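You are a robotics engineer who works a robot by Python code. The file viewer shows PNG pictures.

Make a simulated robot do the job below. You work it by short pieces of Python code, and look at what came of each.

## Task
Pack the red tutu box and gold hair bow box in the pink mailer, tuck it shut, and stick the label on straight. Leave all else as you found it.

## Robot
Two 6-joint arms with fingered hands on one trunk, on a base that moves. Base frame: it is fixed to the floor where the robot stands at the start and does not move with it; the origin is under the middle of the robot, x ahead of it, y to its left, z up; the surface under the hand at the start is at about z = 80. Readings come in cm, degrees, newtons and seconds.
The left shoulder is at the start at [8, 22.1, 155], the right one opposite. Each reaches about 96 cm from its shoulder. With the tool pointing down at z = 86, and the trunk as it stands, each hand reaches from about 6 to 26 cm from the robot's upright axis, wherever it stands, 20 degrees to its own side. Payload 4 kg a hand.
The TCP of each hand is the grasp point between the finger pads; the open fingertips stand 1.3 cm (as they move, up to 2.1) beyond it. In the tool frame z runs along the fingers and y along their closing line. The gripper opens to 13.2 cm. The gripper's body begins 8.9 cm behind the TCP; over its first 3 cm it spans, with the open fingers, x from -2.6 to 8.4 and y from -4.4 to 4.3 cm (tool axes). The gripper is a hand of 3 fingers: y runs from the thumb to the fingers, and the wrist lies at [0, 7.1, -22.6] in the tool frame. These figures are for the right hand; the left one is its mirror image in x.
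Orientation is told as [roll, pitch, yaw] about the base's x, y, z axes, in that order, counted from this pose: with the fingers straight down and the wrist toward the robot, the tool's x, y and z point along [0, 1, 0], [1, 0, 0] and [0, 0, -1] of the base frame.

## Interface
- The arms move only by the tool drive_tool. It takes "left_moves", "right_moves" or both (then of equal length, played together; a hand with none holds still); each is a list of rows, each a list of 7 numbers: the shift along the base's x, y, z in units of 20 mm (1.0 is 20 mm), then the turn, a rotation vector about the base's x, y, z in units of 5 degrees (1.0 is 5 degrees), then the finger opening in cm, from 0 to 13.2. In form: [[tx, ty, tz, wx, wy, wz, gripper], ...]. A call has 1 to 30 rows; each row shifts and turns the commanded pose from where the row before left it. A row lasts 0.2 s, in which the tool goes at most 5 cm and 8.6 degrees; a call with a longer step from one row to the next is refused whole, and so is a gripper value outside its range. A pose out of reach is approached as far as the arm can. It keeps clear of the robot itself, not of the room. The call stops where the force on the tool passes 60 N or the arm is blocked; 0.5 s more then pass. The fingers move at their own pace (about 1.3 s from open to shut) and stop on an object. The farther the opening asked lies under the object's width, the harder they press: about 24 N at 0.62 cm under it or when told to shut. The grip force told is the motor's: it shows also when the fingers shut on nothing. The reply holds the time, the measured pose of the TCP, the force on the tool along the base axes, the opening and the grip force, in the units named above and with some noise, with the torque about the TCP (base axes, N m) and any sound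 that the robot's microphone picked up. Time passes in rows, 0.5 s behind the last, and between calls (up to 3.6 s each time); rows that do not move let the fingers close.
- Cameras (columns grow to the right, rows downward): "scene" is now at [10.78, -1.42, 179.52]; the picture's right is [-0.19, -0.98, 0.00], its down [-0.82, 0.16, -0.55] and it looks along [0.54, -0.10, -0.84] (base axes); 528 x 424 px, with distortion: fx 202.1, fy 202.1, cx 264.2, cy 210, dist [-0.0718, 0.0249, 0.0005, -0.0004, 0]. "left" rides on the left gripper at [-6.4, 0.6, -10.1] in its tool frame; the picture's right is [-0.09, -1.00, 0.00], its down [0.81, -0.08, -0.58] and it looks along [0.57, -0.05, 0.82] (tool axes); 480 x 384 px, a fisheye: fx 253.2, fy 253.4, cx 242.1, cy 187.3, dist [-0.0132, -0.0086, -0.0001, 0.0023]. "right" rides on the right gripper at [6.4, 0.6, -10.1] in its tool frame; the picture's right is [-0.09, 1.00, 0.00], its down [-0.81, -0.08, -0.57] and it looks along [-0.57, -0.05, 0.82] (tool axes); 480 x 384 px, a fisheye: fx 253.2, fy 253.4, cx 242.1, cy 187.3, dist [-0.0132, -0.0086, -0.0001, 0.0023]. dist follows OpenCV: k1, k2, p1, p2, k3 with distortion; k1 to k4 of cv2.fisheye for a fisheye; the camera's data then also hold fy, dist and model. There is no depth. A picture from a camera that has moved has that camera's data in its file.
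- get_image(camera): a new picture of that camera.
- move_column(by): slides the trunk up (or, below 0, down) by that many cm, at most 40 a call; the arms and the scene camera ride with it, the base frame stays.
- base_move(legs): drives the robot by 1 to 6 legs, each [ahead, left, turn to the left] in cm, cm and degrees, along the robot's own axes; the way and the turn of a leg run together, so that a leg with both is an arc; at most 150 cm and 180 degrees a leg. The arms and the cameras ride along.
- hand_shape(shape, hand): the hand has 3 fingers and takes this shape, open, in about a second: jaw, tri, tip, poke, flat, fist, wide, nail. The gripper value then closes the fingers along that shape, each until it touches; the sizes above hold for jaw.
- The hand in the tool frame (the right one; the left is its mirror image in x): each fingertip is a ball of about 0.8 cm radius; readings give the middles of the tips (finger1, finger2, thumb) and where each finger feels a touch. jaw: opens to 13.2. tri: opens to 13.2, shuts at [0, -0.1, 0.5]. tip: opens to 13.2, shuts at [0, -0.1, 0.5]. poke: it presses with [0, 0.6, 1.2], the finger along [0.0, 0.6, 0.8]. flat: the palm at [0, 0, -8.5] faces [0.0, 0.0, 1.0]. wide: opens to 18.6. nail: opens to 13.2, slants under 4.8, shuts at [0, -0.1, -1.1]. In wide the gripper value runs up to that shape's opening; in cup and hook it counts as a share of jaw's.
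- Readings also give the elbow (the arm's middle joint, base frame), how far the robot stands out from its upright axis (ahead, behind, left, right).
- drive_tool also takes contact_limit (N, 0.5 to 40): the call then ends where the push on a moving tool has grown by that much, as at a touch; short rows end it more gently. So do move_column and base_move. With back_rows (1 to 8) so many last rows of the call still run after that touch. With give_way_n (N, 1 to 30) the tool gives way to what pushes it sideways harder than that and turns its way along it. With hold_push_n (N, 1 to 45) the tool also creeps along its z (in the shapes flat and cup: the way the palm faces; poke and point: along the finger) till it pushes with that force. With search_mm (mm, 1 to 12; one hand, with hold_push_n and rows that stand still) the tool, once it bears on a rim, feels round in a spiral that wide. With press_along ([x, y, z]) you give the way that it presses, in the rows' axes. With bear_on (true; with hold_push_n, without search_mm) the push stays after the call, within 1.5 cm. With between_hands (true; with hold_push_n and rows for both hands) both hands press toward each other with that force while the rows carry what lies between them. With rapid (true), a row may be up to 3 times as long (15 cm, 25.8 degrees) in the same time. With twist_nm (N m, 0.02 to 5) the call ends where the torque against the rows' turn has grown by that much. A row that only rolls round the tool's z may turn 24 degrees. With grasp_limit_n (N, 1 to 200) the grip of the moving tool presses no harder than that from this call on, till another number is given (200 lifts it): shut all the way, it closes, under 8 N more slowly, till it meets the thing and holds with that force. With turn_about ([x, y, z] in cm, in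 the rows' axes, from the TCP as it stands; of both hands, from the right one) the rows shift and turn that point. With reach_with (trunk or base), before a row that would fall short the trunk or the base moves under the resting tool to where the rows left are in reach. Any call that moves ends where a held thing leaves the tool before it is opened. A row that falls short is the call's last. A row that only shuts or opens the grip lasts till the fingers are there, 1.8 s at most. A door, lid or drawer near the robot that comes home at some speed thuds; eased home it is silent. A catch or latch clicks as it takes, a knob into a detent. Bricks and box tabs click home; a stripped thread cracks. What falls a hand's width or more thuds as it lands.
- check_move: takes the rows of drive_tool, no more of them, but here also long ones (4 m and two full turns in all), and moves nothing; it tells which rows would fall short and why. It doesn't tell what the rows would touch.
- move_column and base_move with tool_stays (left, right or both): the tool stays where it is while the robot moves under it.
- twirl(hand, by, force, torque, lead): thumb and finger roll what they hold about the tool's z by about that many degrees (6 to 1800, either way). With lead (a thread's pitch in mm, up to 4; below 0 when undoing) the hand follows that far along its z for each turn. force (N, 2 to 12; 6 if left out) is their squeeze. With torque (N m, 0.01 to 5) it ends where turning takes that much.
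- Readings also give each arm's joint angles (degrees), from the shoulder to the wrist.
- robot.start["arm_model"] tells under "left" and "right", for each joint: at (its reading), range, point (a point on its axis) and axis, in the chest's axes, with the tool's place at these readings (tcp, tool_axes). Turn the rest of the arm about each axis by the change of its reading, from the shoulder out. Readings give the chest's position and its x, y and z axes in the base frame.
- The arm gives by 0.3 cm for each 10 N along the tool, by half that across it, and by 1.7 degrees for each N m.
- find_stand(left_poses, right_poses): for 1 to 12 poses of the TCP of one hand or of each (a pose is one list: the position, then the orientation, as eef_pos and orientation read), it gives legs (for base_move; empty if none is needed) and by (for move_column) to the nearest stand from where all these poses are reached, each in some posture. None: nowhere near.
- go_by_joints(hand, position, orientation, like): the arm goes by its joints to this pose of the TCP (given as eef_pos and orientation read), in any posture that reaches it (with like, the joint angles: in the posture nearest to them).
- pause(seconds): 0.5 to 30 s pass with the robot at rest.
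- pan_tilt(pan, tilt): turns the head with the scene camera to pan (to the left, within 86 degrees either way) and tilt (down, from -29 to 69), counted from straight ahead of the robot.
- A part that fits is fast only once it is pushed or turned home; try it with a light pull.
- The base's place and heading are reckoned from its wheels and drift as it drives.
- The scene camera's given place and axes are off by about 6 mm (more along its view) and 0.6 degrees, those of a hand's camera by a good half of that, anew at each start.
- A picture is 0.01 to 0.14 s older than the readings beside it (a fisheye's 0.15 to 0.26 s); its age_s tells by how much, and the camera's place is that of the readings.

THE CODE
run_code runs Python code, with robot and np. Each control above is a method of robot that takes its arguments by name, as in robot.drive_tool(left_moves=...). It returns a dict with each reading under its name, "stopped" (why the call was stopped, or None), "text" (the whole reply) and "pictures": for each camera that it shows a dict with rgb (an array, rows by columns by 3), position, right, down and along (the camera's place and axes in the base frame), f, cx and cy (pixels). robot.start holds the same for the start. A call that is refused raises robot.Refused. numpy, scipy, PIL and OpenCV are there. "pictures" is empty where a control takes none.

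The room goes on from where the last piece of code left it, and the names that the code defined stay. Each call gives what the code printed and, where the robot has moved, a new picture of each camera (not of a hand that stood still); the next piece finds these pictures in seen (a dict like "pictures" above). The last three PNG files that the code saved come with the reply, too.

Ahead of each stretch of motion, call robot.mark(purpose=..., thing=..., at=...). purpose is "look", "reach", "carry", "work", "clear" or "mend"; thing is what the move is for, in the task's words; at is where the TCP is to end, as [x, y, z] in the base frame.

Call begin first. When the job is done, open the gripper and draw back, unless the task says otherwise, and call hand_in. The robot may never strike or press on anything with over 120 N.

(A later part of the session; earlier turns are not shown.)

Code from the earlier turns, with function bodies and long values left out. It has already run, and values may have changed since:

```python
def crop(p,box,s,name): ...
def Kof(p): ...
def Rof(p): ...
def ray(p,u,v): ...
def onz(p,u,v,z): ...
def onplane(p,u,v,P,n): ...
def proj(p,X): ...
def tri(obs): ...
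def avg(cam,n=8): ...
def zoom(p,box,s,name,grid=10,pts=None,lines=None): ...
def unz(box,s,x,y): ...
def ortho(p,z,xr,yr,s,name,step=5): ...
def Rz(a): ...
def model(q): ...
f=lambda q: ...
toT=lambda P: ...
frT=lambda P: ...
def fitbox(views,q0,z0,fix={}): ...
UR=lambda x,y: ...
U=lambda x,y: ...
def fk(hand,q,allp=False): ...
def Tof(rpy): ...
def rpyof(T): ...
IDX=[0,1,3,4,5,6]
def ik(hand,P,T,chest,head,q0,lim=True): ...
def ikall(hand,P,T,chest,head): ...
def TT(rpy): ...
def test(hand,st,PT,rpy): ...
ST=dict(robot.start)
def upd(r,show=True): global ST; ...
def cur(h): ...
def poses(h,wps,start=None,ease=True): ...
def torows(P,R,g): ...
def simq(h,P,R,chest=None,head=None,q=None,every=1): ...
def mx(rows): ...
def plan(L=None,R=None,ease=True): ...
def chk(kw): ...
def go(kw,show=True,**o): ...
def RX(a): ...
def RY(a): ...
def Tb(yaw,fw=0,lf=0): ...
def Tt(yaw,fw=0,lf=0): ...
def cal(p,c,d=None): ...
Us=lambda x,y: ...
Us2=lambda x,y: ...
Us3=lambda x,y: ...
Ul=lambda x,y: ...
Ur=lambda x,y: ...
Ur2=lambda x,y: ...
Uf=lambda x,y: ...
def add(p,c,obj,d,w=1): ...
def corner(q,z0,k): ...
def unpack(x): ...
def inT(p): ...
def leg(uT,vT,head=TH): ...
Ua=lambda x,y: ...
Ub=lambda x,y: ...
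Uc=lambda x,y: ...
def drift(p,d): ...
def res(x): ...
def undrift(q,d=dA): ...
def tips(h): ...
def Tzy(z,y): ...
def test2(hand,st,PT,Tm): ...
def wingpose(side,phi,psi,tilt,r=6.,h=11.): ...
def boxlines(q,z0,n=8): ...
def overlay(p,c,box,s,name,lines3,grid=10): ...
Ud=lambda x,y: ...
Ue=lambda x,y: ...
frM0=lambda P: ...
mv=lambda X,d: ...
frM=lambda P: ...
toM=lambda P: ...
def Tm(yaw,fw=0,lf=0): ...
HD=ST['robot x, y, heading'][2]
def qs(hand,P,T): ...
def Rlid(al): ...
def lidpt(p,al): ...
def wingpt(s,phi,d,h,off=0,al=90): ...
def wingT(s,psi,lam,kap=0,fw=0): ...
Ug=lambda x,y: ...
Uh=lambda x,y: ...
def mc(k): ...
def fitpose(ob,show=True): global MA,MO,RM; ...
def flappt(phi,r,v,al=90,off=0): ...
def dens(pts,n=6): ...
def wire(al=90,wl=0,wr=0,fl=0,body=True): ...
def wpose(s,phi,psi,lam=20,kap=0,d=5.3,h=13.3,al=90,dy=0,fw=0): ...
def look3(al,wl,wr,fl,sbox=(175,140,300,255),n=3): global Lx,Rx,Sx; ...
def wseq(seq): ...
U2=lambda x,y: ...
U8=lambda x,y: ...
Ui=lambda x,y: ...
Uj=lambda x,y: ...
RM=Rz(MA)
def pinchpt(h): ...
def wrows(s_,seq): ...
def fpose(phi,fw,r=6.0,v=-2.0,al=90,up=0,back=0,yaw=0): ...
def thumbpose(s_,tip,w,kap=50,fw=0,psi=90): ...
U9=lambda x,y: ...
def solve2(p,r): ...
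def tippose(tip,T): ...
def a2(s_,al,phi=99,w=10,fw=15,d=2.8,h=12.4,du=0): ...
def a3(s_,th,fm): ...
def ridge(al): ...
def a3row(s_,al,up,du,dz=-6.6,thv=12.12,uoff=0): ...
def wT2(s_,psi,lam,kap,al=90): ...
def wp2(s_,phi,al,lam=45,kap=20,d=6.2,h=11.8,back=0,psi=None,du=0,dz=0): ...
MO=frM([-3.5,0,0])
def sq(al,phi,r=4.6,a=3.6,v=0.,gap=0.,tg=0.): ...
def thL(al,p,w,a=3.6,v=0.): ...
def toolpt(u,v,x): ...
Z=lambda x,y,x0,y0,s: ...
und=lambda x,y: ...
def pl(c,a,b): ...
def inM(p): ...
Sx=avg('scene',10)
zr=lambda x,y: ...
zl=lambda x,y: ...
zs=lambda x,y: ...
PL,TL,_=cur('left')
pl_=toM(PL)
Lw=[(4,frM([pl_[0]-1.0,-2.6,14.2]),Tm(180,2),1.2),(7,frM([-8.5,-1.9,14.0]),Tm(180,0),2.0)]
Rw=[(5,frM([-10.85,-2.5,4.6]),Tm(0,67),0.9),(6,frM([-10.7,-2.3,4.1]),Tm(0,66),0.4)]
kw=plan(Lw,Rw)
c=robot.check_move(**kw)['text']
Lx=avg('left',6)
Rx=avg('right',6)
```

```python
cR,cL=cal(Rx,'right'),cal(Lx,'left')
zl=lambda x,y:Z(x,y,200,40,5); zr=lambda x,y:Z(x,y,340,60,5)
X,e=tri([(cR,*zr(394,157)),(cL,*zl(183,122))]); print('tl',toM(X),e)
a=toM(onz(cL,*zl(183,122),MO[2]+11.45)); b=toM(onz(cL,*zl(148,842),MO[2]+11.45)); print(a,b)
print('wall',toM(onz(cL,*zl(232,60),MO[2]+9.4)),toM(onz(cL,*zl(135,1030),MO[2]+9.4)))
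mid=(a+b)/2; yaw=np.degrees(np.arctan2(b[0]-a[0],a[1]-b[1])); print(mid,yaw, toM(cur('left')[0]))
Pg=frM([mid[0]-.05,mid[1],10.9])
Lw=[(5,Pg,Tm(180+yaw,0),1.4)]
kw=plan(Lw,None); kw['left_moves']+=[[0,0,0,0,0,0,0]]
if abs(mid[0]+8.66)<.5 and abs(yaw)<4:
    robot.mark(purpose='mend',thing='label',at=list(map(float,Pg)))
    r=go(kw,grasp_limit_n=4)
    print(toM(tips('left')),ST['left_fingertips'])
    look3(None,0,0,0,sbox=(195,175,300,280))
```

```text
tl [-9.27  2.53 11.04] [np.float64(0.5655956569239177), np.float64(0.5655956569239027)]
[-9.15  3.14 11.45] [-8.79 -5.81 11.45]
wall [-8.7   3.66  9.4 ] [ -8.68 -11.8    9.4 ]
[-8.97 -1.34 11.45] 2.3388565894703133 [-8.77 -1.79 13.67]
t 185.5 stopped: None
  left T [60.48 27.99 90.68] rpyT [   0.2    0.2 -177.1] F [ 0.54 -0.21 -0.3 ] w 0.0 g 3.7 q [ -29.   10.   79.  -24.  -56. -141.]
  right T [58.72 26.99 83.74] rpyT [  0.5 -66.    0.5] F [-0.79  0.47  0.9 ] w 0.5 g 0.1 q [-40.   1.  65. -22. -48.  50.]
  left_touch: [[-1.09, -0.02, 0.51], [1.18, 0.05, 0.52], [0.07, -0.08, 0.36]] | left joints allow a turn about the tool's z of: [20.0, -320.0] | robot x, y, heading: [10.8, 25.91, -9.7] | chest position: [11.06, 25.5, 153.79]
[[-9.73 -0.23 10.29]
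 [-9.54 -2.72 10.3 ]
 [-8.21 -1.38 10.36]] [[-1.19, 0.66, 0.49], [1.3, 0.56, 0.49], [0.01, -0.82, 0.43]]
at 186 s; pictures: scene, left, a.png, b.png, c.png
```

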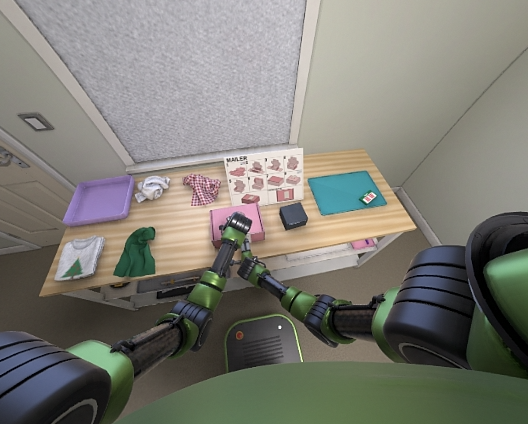

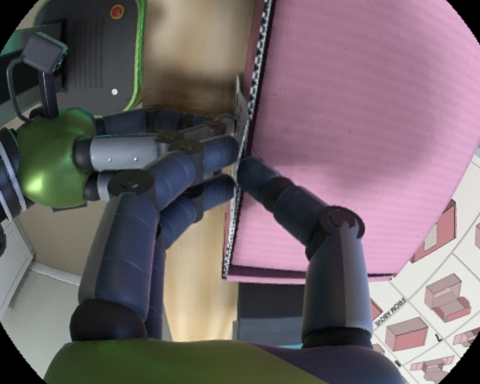

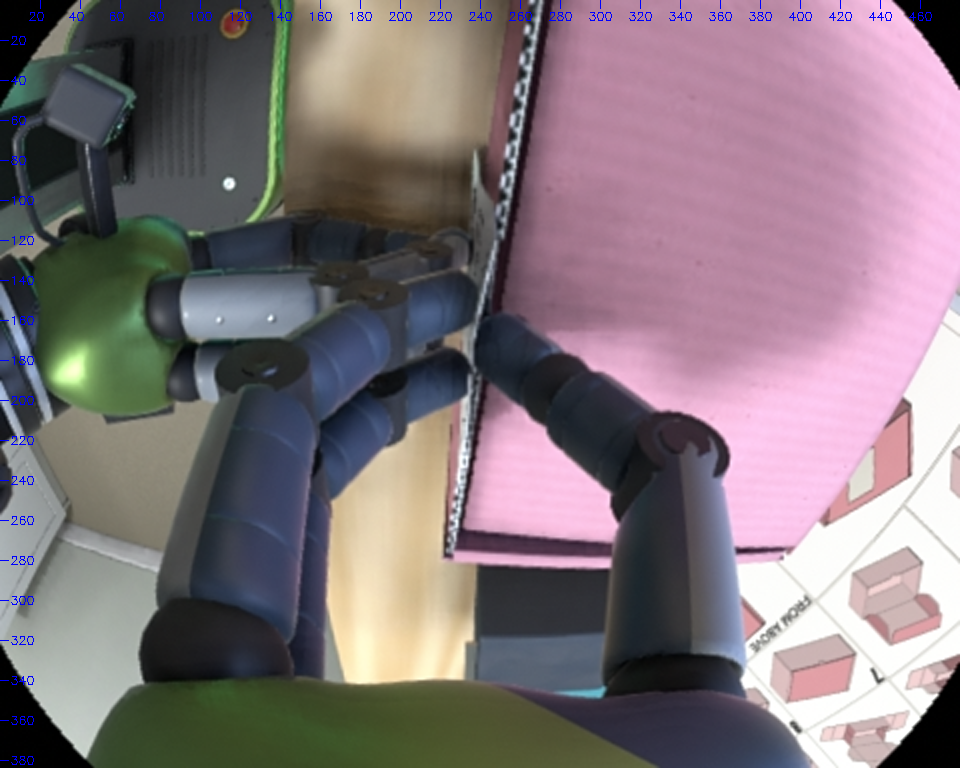

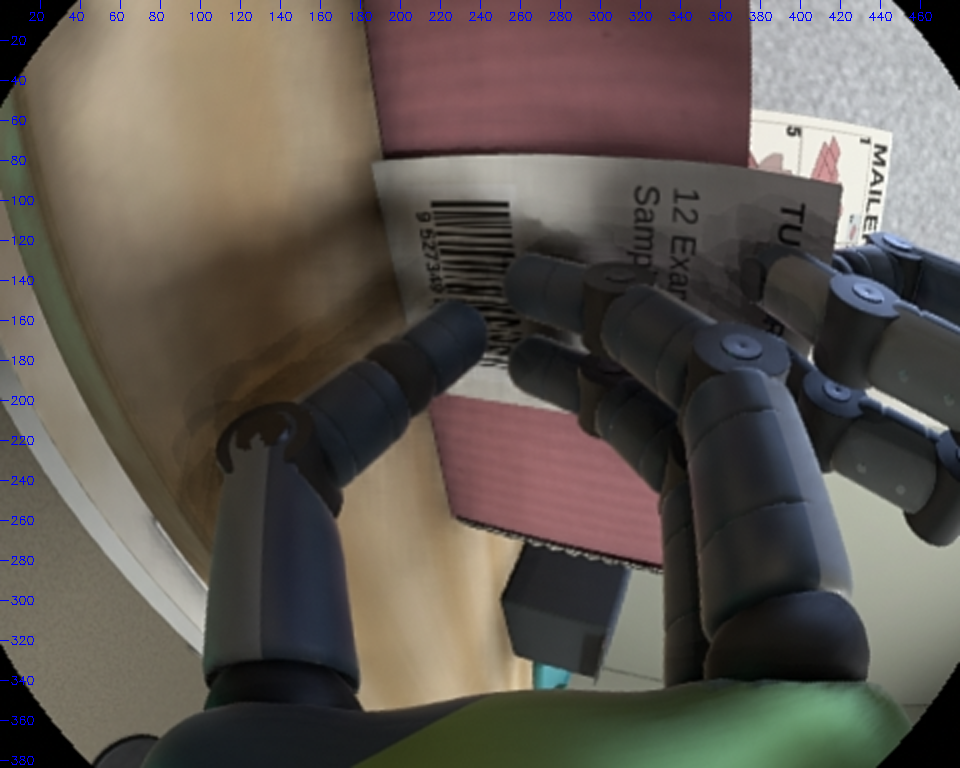

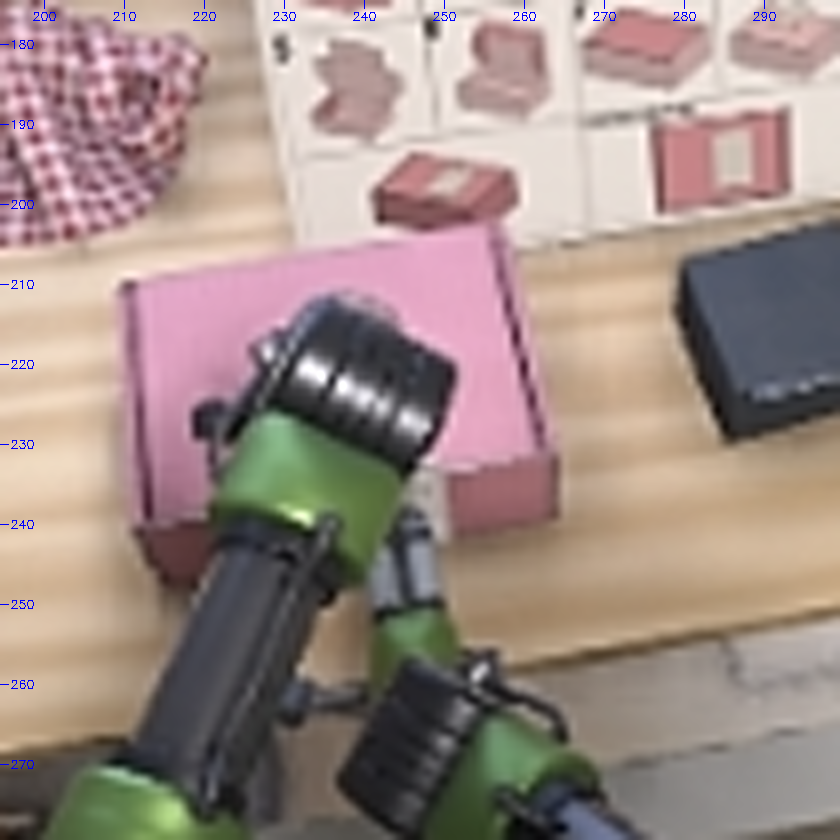

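```python
PL,TL,_=cur('left'); pl_=toM(PL)
Lw=[(8,frM([pl_[0]-.1,pl_[1]-.1,22.0]),Tm(181,-2),0),(7,frM([-3.0,-2.35,21.4]),Tm(180,-12),0)]
Rw=[(7,frM([-12.4,-2.4,5.6]),Tm(0,60),1.8),(8,frM([-13.9,-2.6,9.0]),Tm(0,48),7.5)]
kw=plan(Lw,Rw); print(mx(kw['left_moves']),mx(kw['right_moves']))
simq('left',*poses('left',Lw)[:2],every=5); simq('right',*poses('right',Rw)[:2],every=5)
c=robot.check_move(**kw)['text']; print(c[:100])
for fw in (0,-5,-8,-12): print(fw,qs('left',frM([3.2,-2.4,12.8]),Tm(180,fw)))
if 'fall short' not in c:
    robot.mark(purpose='mend',thing='label',at=list(map(float,Lw[-1][1])))
    r=go(kw)
    print(toM(tips('left')),toM(tips('right')))
    look3(None,0,0,0,sbox=(195,175,300,280))
```

```text
(np.float64(2.19), np.float64(1.58)) (np.float64(0.56), np.float64(1.65))
0 [ -29.   10.   79.  -24.  -56. -141.] 0.0
5 [ -28.   11.   93.  -20.  -70. -148.] 0.0
10 [ -27.   15.   92.  -16.  -76. -152.] 0.0
15 [ -24.   27.   74.  -12.  -75. -155.] 0.0
0 [-39.   1.  65. -21. -48.  50.] 0.0
5 [-39.  -1.  72. -16. -55.  46.] 0.0
10 [-38.  -2.  79. -10. -66.  40.] 0.0
15 [-37.  -1.  86.  -5. -78.  36.] 0.0
every row is in reach
left fingertips at the last pose, as now bent (base frame): [[69.6, 16.9, 101.
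0 [[-23, 31, 51, -21, -47, -146]]
-5 [[-22, 35, 44, -17, -48, -149]]
-8 [[-22, 38, 39, -16, -49, -150]]
-12 [[-21, 44, 30, -14, -48, -151]]
t 189.1 stopped: None
  left T [ 66.51  27.1  101.39] rpyT [   0.   -12.2 -179.1] F [0.26 0.25 0.4 ] w 0.0 g 2.9 q [ -24.   26.   75.  -12.  -76. -155.]
  right T [55.63 26.83 89.03] rpyT [ -0.4 -48.1   1.2] F [-0.25  0.87 -0.1 ] w 7.45 g 0.0 q [-37.  -2.  86.  -5. -78.  37.]
  left_touch: [[-0.74, 0.0, 0.48], [1.05, -0.14, 0.38], [0.17, -0.16, 0.38]] | left joints allow a turn about the tool's z of: [10.0, -100.0] | right joints allow a turn about the tool's z of: [110.0, -230.0] | robot x, y, heading: [10.8, 25.91, -9.7] | chest position: [10.99, 25.33, 153.85]
[[-3.76 -1.18 21.16]
 [-3.65 -3.67 21.14]
 [-2.33 -2.38 21.09]] [[-10.56  -1.16  12.12]
 [-10.48  -3.63  12.08]
 [-16.67  -2.49   5.45]]
at 189 s; pictures: scene, right, left, a.png, b.png, c.png
```

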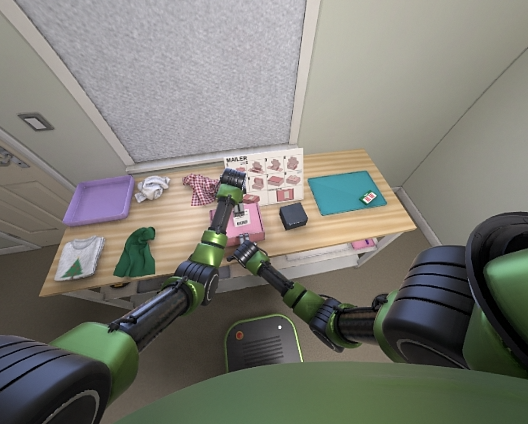

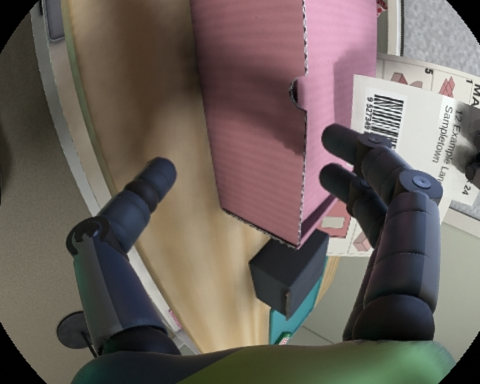

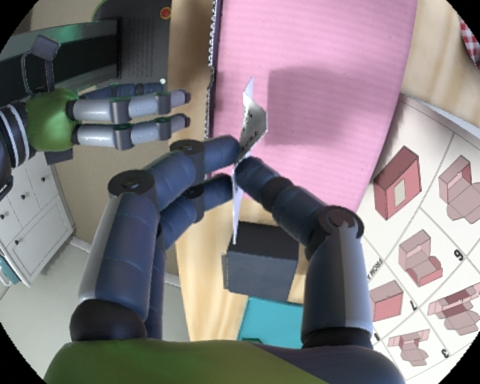

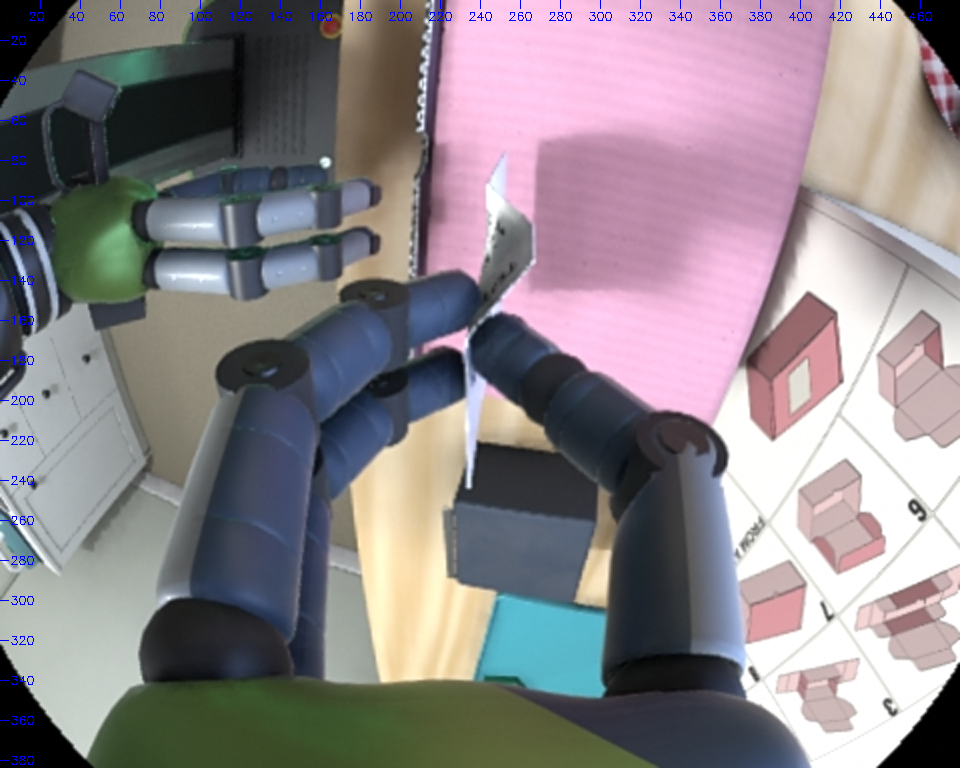

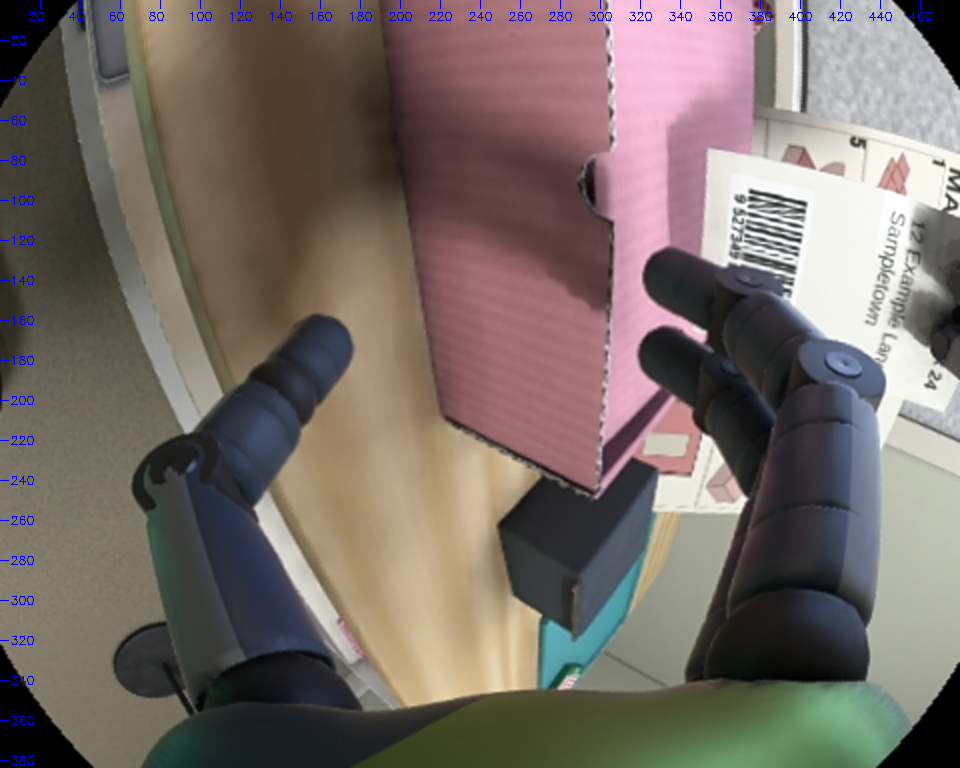

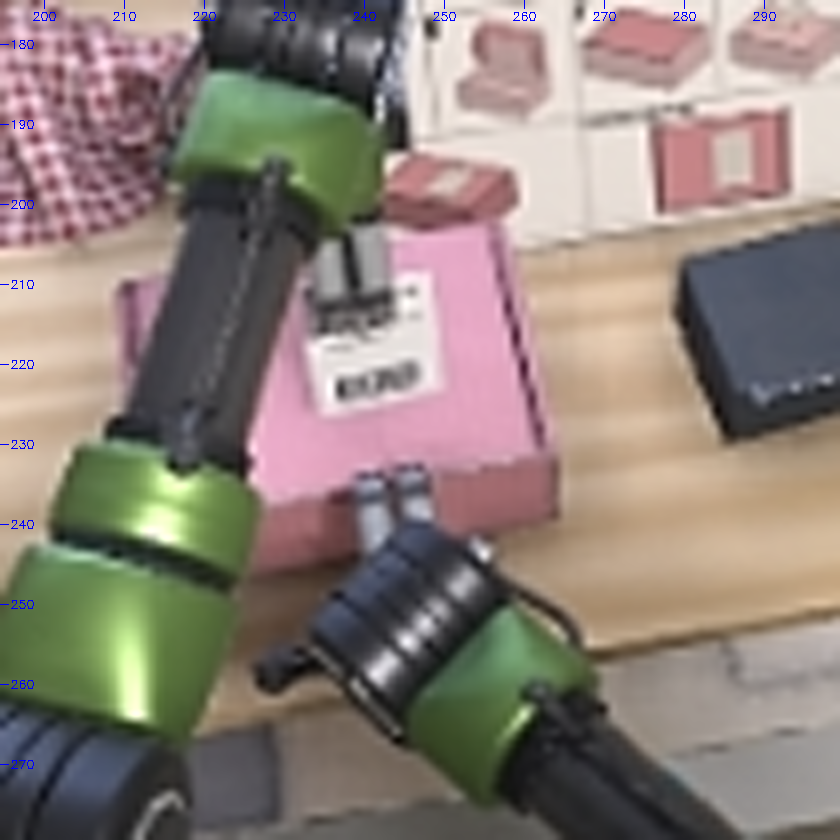

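```python
Rx=avg('right',6); Lx=avg('left',6); Sx=avg('scene',10)
zoom(Rx,(330,60,480,260),5,'a.png')
zoom(Lx,(200,60,290,260),5,'b.png')
zoom(Sx,(206,198,268,246),16,'c.png',grid=5)
```

```text
at 189 s; pictures: a.png, b.png, c.png
```

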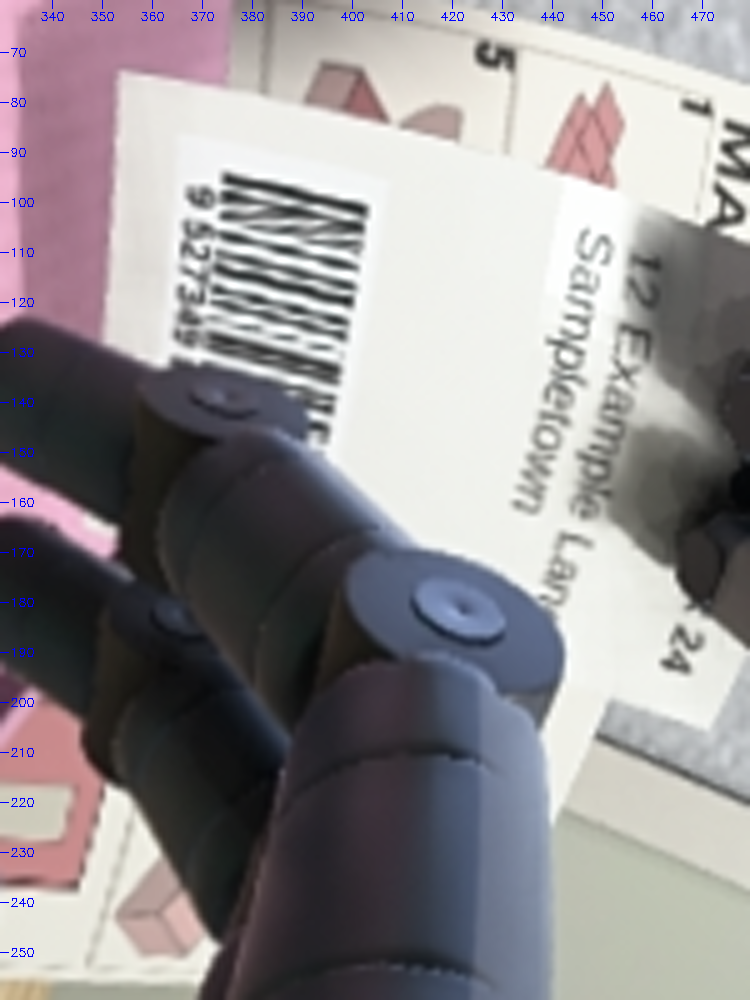

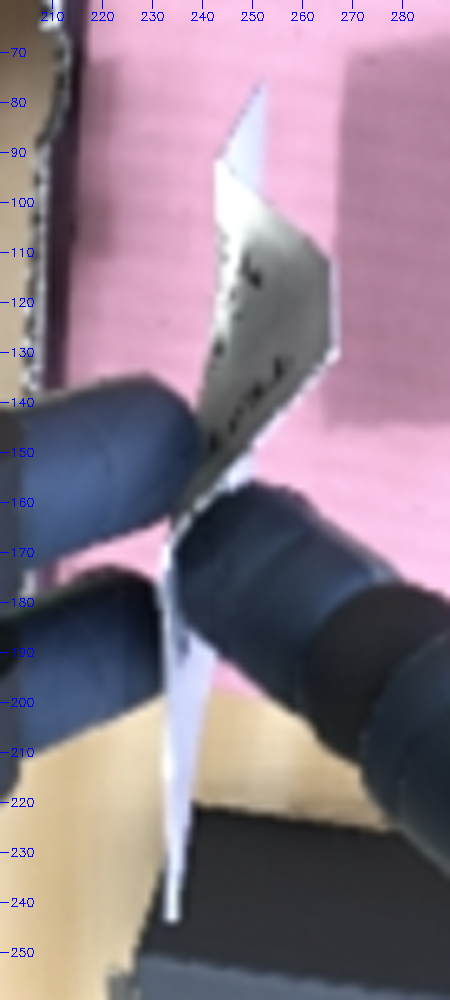

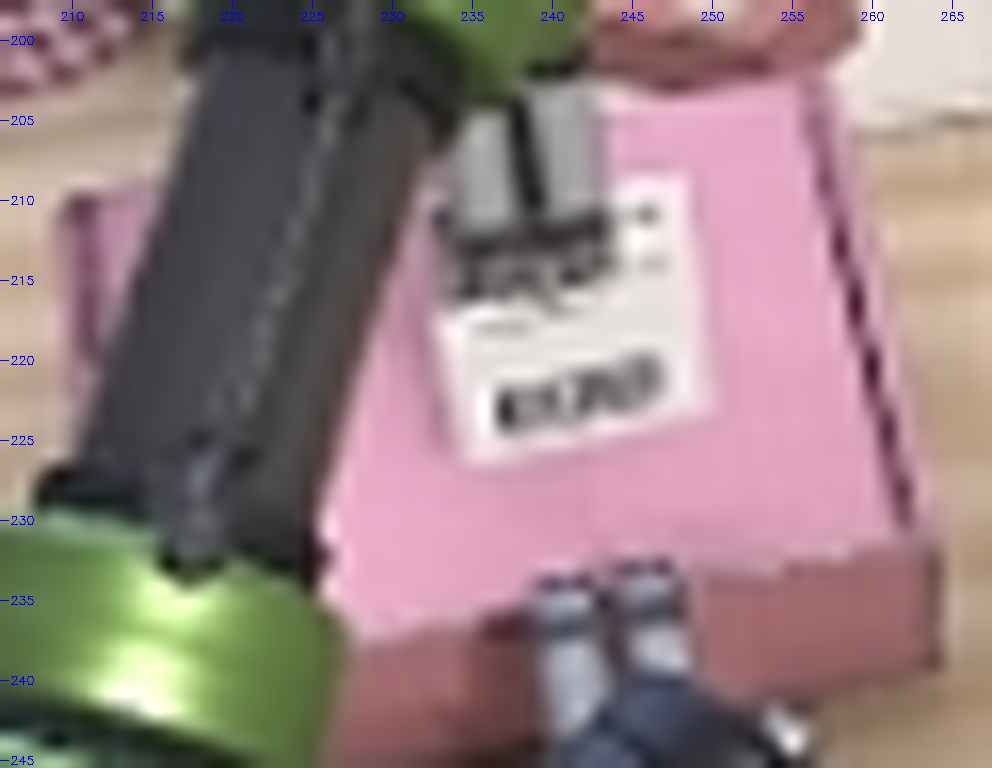

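```python
cR,cL,cS=cal(Rx,'right'),cal(Lx,'left'),cal(Sx,'scene')
zr=lambda x,y:Z(x,y,330,60,5); zl=lambda x,y:Z(x,y,200,60,5); zs=lambda x,y:Z(x,y,206,198,16)
BL,e=tri([(cR,*zr(118,71)),(cL,*zl(266,76)),(cS,*zs(460,473))]); print('bottom-left',toM(BL),np.round(e,2),toM(tri([(cR,*zr(118,71)),(cL,*zl(266,76))])[0]),toM(tri([(cR,*zr(118,71)),(cS,*zs(460,473))])[0]))
TRc,e=tri([(cR,*zr(712,733)),(cL,*zl(171,923)),(cS,*zs(688,172))]); print('top-right',toM(TRc),np.round(e,2))
n1,d1=pl(cR,zr(118,71),zr(103,335)); n2,d2=pl(cL,zl(266,76),zl(251,480)); n3,d3=pl(cS,zs(460,473),zs(718,412))
for nm,(a,b) in {'RL':(n1,n2),'RS':(n1,n3),'LS':(n2,n3)}.items():
    d=np.cross(a,b); d/=np.linalg.norm(d); print(nm,(RM.T@d).round(3))
BR=onplane(cS,*zs(718,412),np.array(cL['position']),n2); print('bottom-right LS',toM(BR))
BR2=onplane(cS,*zs(718,412),np.array(cR['position']),n1); print('bottom-right RS',toM(BR2))
print('TCP',toM(cur('left')[0]))
overlay(Lx,'left',(0,0,480,384),2,'a.png',wire(0,90,90,90)[:3],20)
overlay(Rx,'right',(0,0,480,384),2,'b.png',wire(0,90,90,90)[:3],20)
```

```text
bottom-left [-4.26  1.01 10.7 ] [0.12 0.16 0.24] [-4.13  0.91 10.73] [-4.58  1.08 10.9 ]
top-right [-2.41 -6.67 21.89] [0.07 0.06 0.1 ]
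RL [-0.08  1.    0.01]
RS [-0.08  1.    0.01]
LS [ 0.08 -1.   -0.01]
bottom-right LS [-3.6 -6.8 10.2]
bottom-right RS [-3.92 -6.78 10.77]
TCP [-3.01 -2.37 21.5 ]
at 189 s; pictures: a.png, b.png
```

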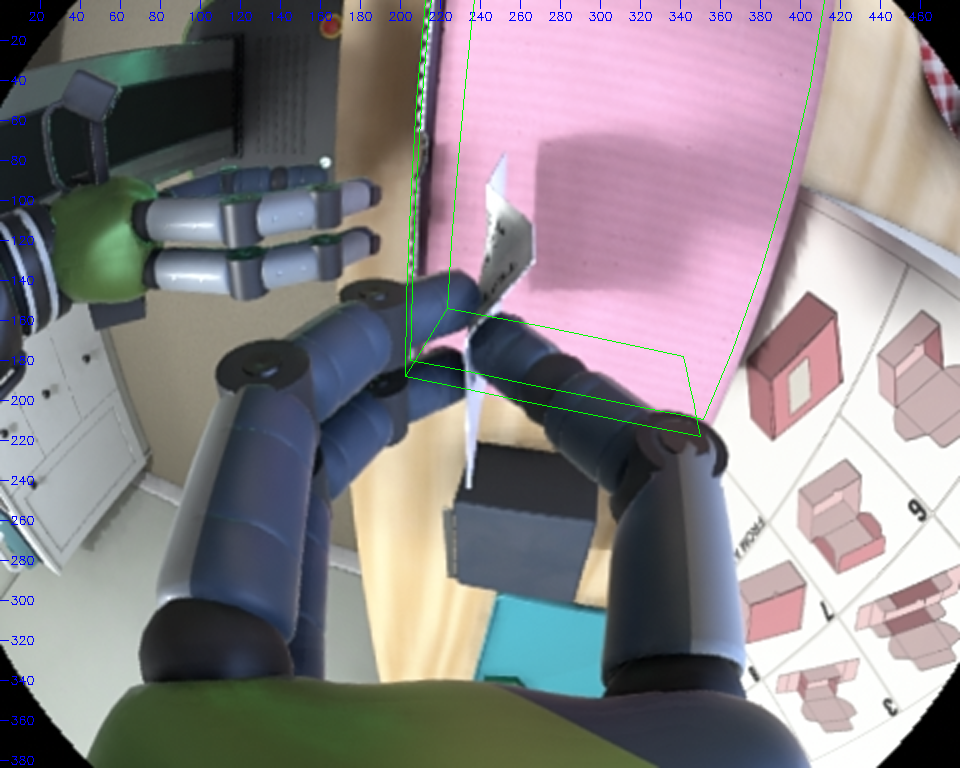

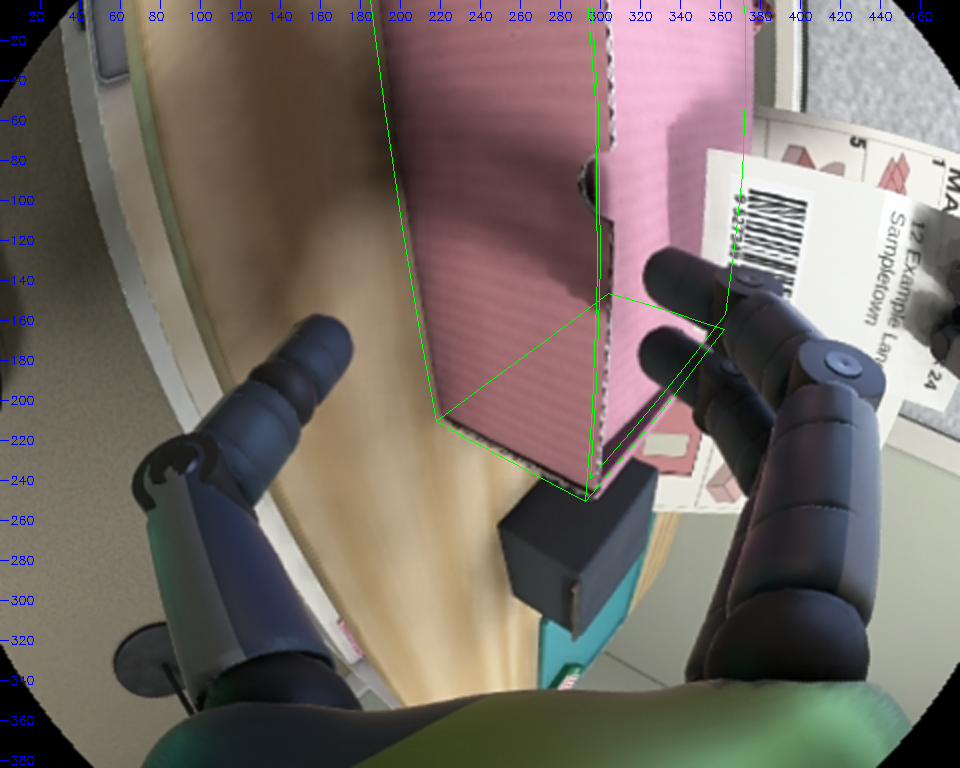

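```python
Ty=lambda yaw,fw: RM@Rz(yaw)@Tb(180,fw)
Lw=[(3,frM([-4.1,-2.2,19.85]),Ty(-3,-12),0),(3,frM([-2.0,-2.2,19.2]),Ty(-4,-12),0),(3,frM([0.1,-2.2,17.8]),Ty(-4,-12),0),(3,frM([1.9,-2.2,15.9]),Ty(-4,-11),0),(4,frM([3.4,-2.2,13.3]),Ty(-4,-10),0)]
kw=plan(Lw,None); print(mx(kw['left_moves']))
c=robot.check_move(**kw)['text']; print(c[:100])
if 'fall short' not in c:
    robot.mark(purpose='carry',thing='label',at=list(map(float,Lw[-1][1])))
    r=go(kw)
    print(toM(tips('left')),ST['left_fingertips'])
    look3(None,0,0,0,sbox=(195,175,300,280))
    ortho(inM(cal(Lx,'left')),9.0,(-11,11),(-14,8),42,'c.png',step=1);
```

```text
(np.float64(1.01), np.float64(1.14))
every row is in reach
left fingertips at the last pose, as now bent (base frame): [[76.1, 16.1, 92.7
t 193.0 stopped: None
  left T [72.96 27.42 93.09] rpyT [ -0.2  -9.9 177. ] F [-0.17  0.99  0.3 ] w 0.0 g 3.0 q [ -21.   39.   40.  -12.  -51. -157.]
  right T [55.63 26.84 89.01] rpyT [ -0.4 -48.1   1.3] F [-1.36 -0.33  1.1 ] w 7.46 g 0.0 q [-37.  -2.  86.  -5. -78.  37.]
  left_touch: [[-0.77, 0.02, 0.5], [1.11, -0.06, 0.53], [0.14, -0.07, 0.4]] | left joints allow a turn about the tool's z of: [10.0, -30.0] | robot x, y, heading: [10.8, 25.91, -9.7] | chest position: [11.04, 25.33, 153.85]
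[[ 2.79 -0.91 12.84]
 [ 2.73 -3.4  12.81]
 [ 4.14 -2.21 12.82]] [[-1.19, 0.66, 0.49], [1.3, 0.56, 0.49], [0.02, -0.75, 0.26]]
at 193 s; pictures: scene, left, a.png, b.png, c.png
```

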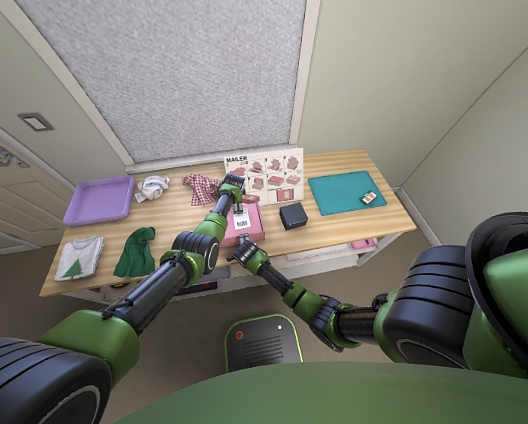

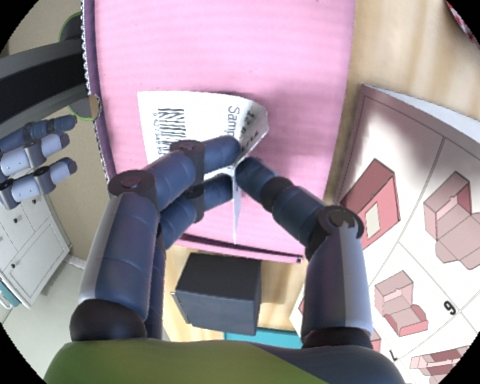

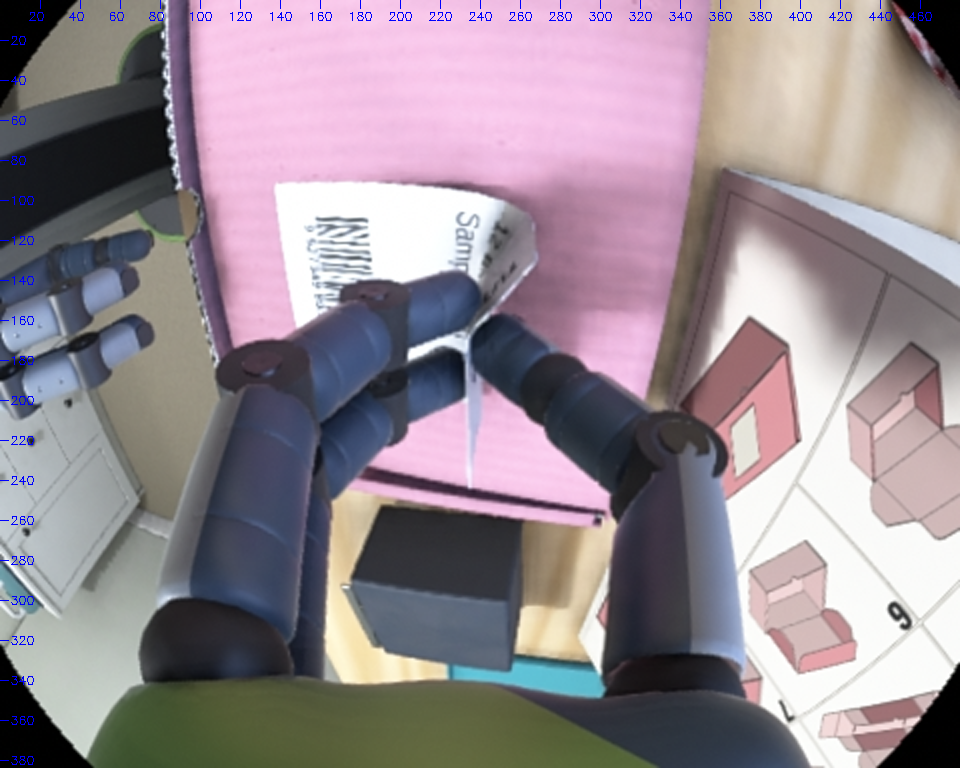

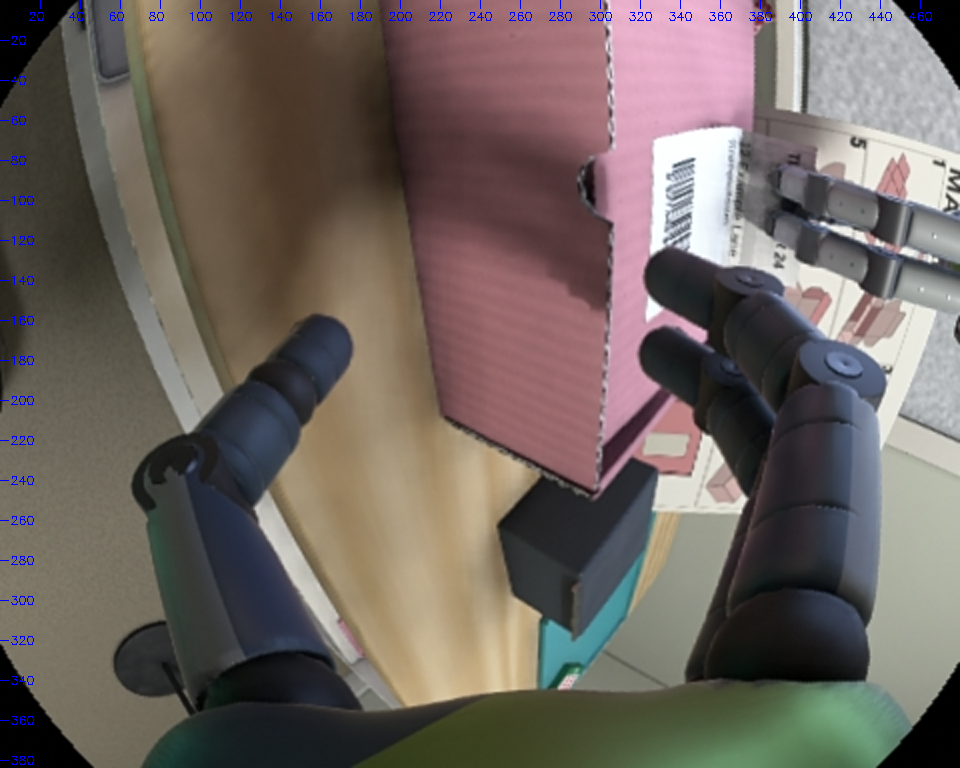

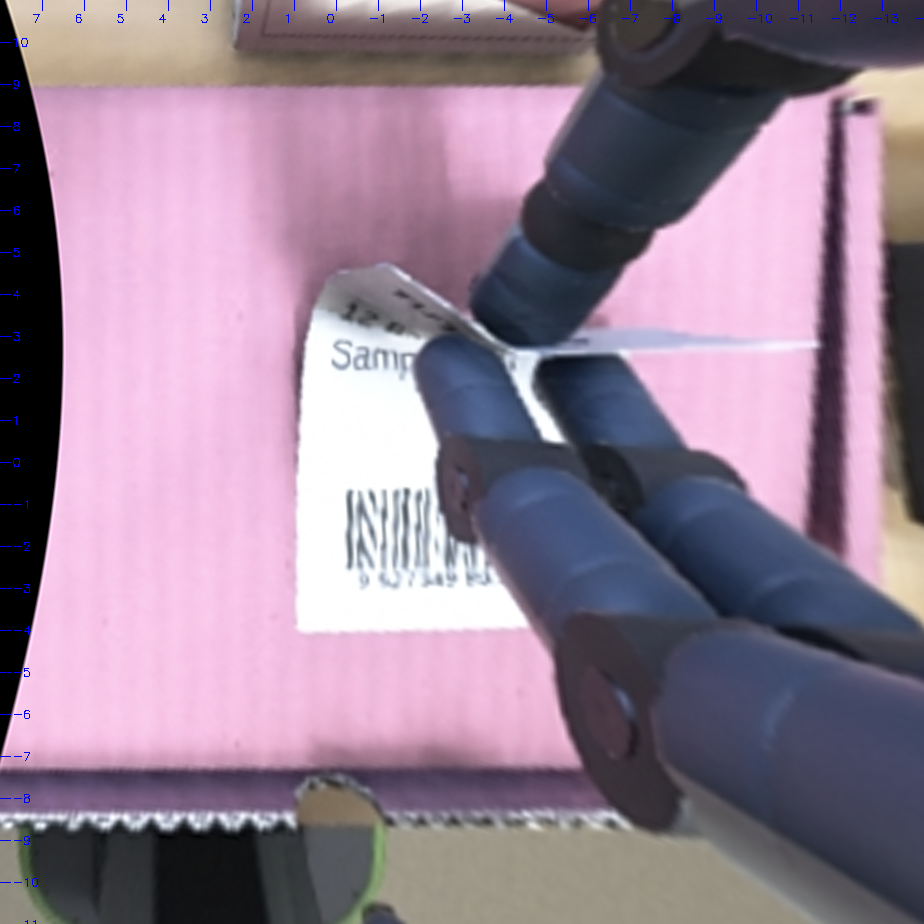

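```python
def RF(tip,pitch,w,yaw=0):   # right hand pose from the middle of its two finger tips (M frame)
    T=Rz(yaw)@Tb(0,90-pitch); return frM(np.array(tip,float)-T@np.array([0,w/2+.85,.48])),RM@T,w
pl_=toM(cur('left')[0])
Lw=[(8,frM([pl_[0]-1.45,pl_[1]+.05,pl_[2]]),Ty(-5,-11),0)]
Rw=[(8,*RF([-3.9,-2.8,11.0],42,7.5))]
kw=plan(Lw,Rw); print(mx(kw['left_moves']),mx(kw['right_moves']))
c=robot.check_move(**kw)['text']; print(c[:100])
if 'fall short' not in c:
    robot.mark(purpose='reach',thing='label',at=list(map(float,Rw[-1][1])))
    r=go(kw)
    print(toM(tips('left')),toM(tips('right')))
    look3(None,0,0,0,sbox=(195,175,300,280))
    ortho(inM(cal(Lx,'left')),8.9,(-11,11),(-14,8),42,'c.png',step=1);
```

```text
(np.float64(0.22), np.float64(0.25)) (np.float64(1.01), np.float64(0.05))
every row is in reach
left fingertips at the last pose, as now bent (base frame): [[74.7, 16.4, 92.7
t 195.2 stopped: None
  left T [71.47 27.57 93.06] rpyT [  0.1 -10.9 175.5] F [-0.1   0.59  0.8 ] w 0.0 g 2.9 q [ -21.   36.   46.  -10.  -54. -159.]
  right T [62.19 26.53 87.66] rpyT [  0.2 -48.    0.2] F [ 0.19  0.64 -0.1 ] w 7.46 g 0.1 q [-31.   7.  74.  -4. -74.  32.]
  left_touch: [[-0.81, 0.13, 0.44], [1.08, -0.07, 0.27], [0.09, -0.16, 0.49]] | left joints allow a turn about the tool's z of: [10.0, -40.0] | right joints allow a turn about the tool's z of: [110.0, -220.0] | robot x, y, heading: [10.8, 25.91, -9.7] | chest position: [11.05, 25.41, 153.89]
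[[ 1.43 -0.74 12.79]
 [ 1.19 -3.21 12.8 ]
 [ 2.64 -2.06 12.77]] [[ -3.99  -1.61  10.75]
 [ -3.93  -4.08  10.69]
 [-10.12  -2.82   4.08]]
at 195 s; pictures: scene, right, left, a.png, b.png, c.png
```

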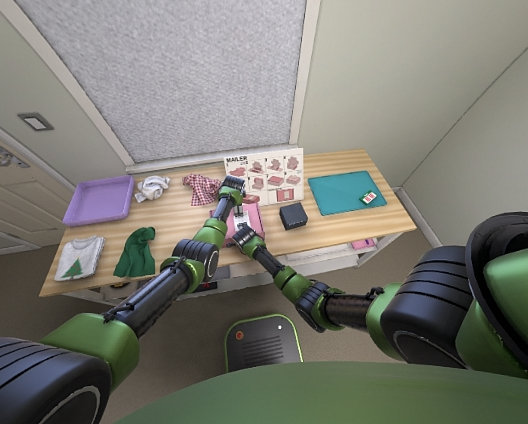

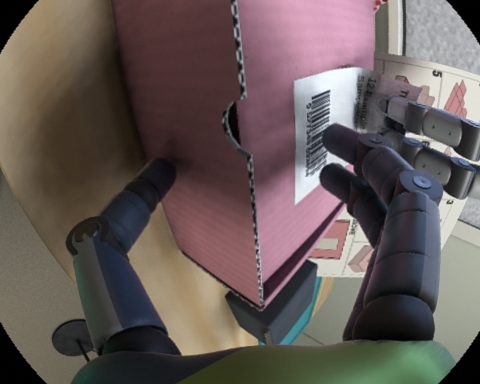

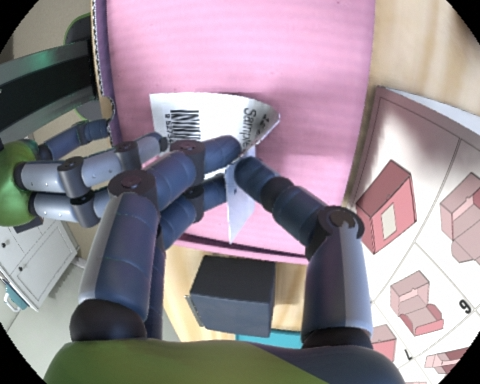

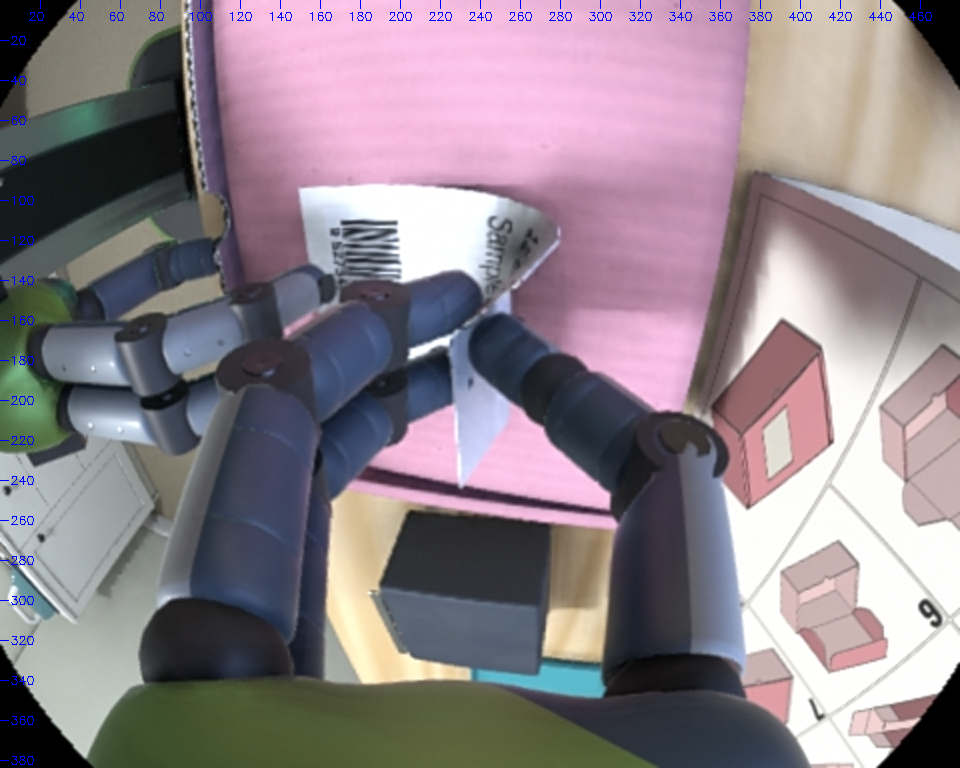

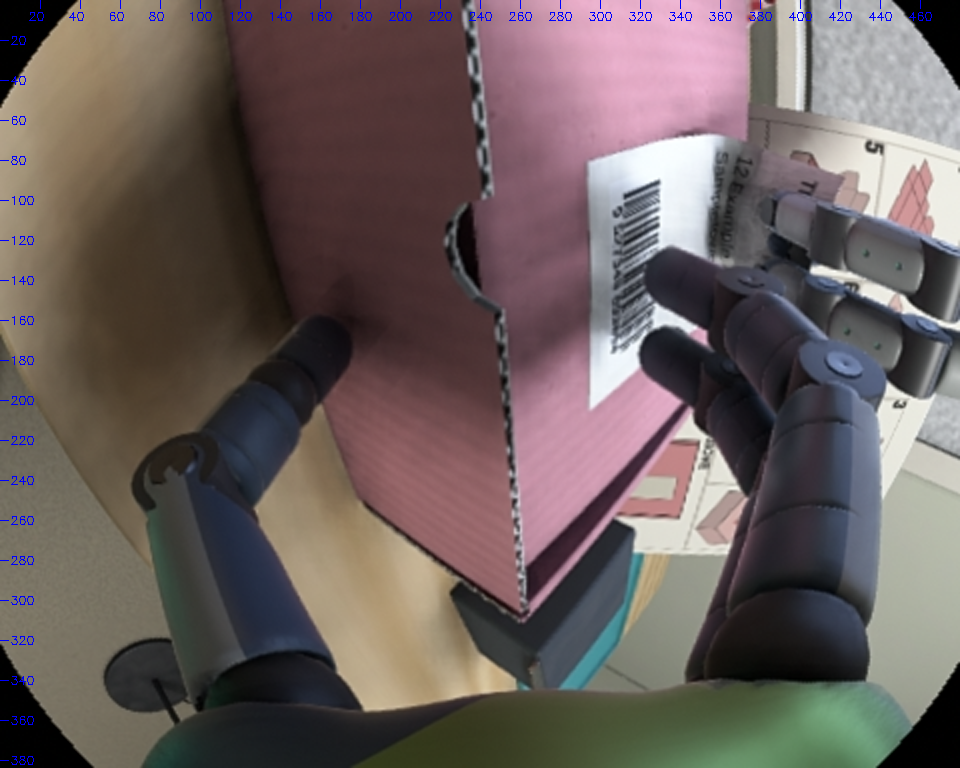

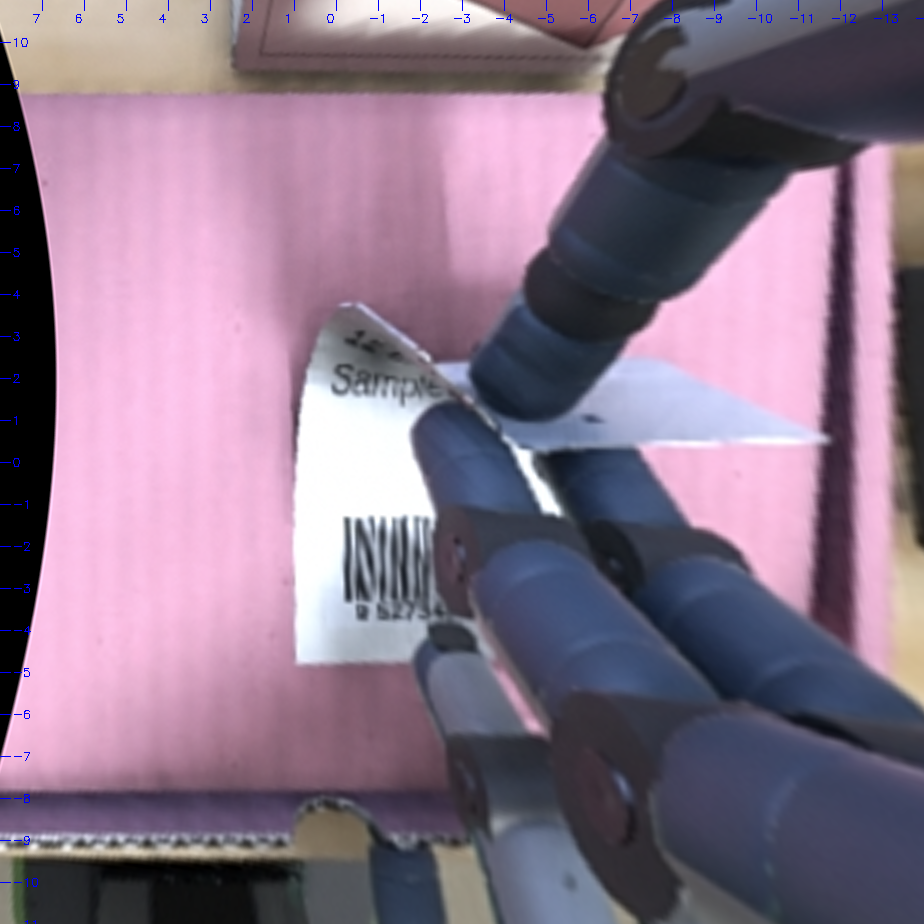

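```python
cR,cL=cal(Rx,'right'),cal(Lx,'left')
X,e=tri([(cR,*Z(588,162,0,0,2)),(cL,*Z(299,189,0,0,2))]); print('near-left',toM(X),e)
zz=toM(X)[2]
a=toM(onz(cR,*Z(588,162,0,0,2),MO[2]+zz)); b=toM(onz(cR,*Z(590,409,0,0,2),MO[2]+zz)); print(a,b,np.linalg.norm(a-b),np.degrees(np.arctan2(b[0]-a[0],a[1]-b[1])))
a=toM(onz(cR,*Z(469,5,0,0,2),MO[2]+9.4)); b=toM(onz(cR,*Z(523,608,0,0,2),MO[2]+9.4)); print('wall',a,b,np.degrees(np.arctan2(b[0]-a[0],a[1]-b[1])))
ortho(inM(cR),zz,(-11,11),(-14,8),42,'a.png',step=1);
```

```text
near-left [-4.65  1.05  9.05] [np.float64(0.10544965421491535), np.float64(0.10544965421491195)]
[-4.7   1.17  9.05] [-4.55 -5.85  9.05] 7.014700706825384 1.1611128419062478
wall [-8.4   4.47  9.4 ] [ -8.48 -11.37   9.4 ] -0.28188724801870874
at 195 s; pictures: a.png
```

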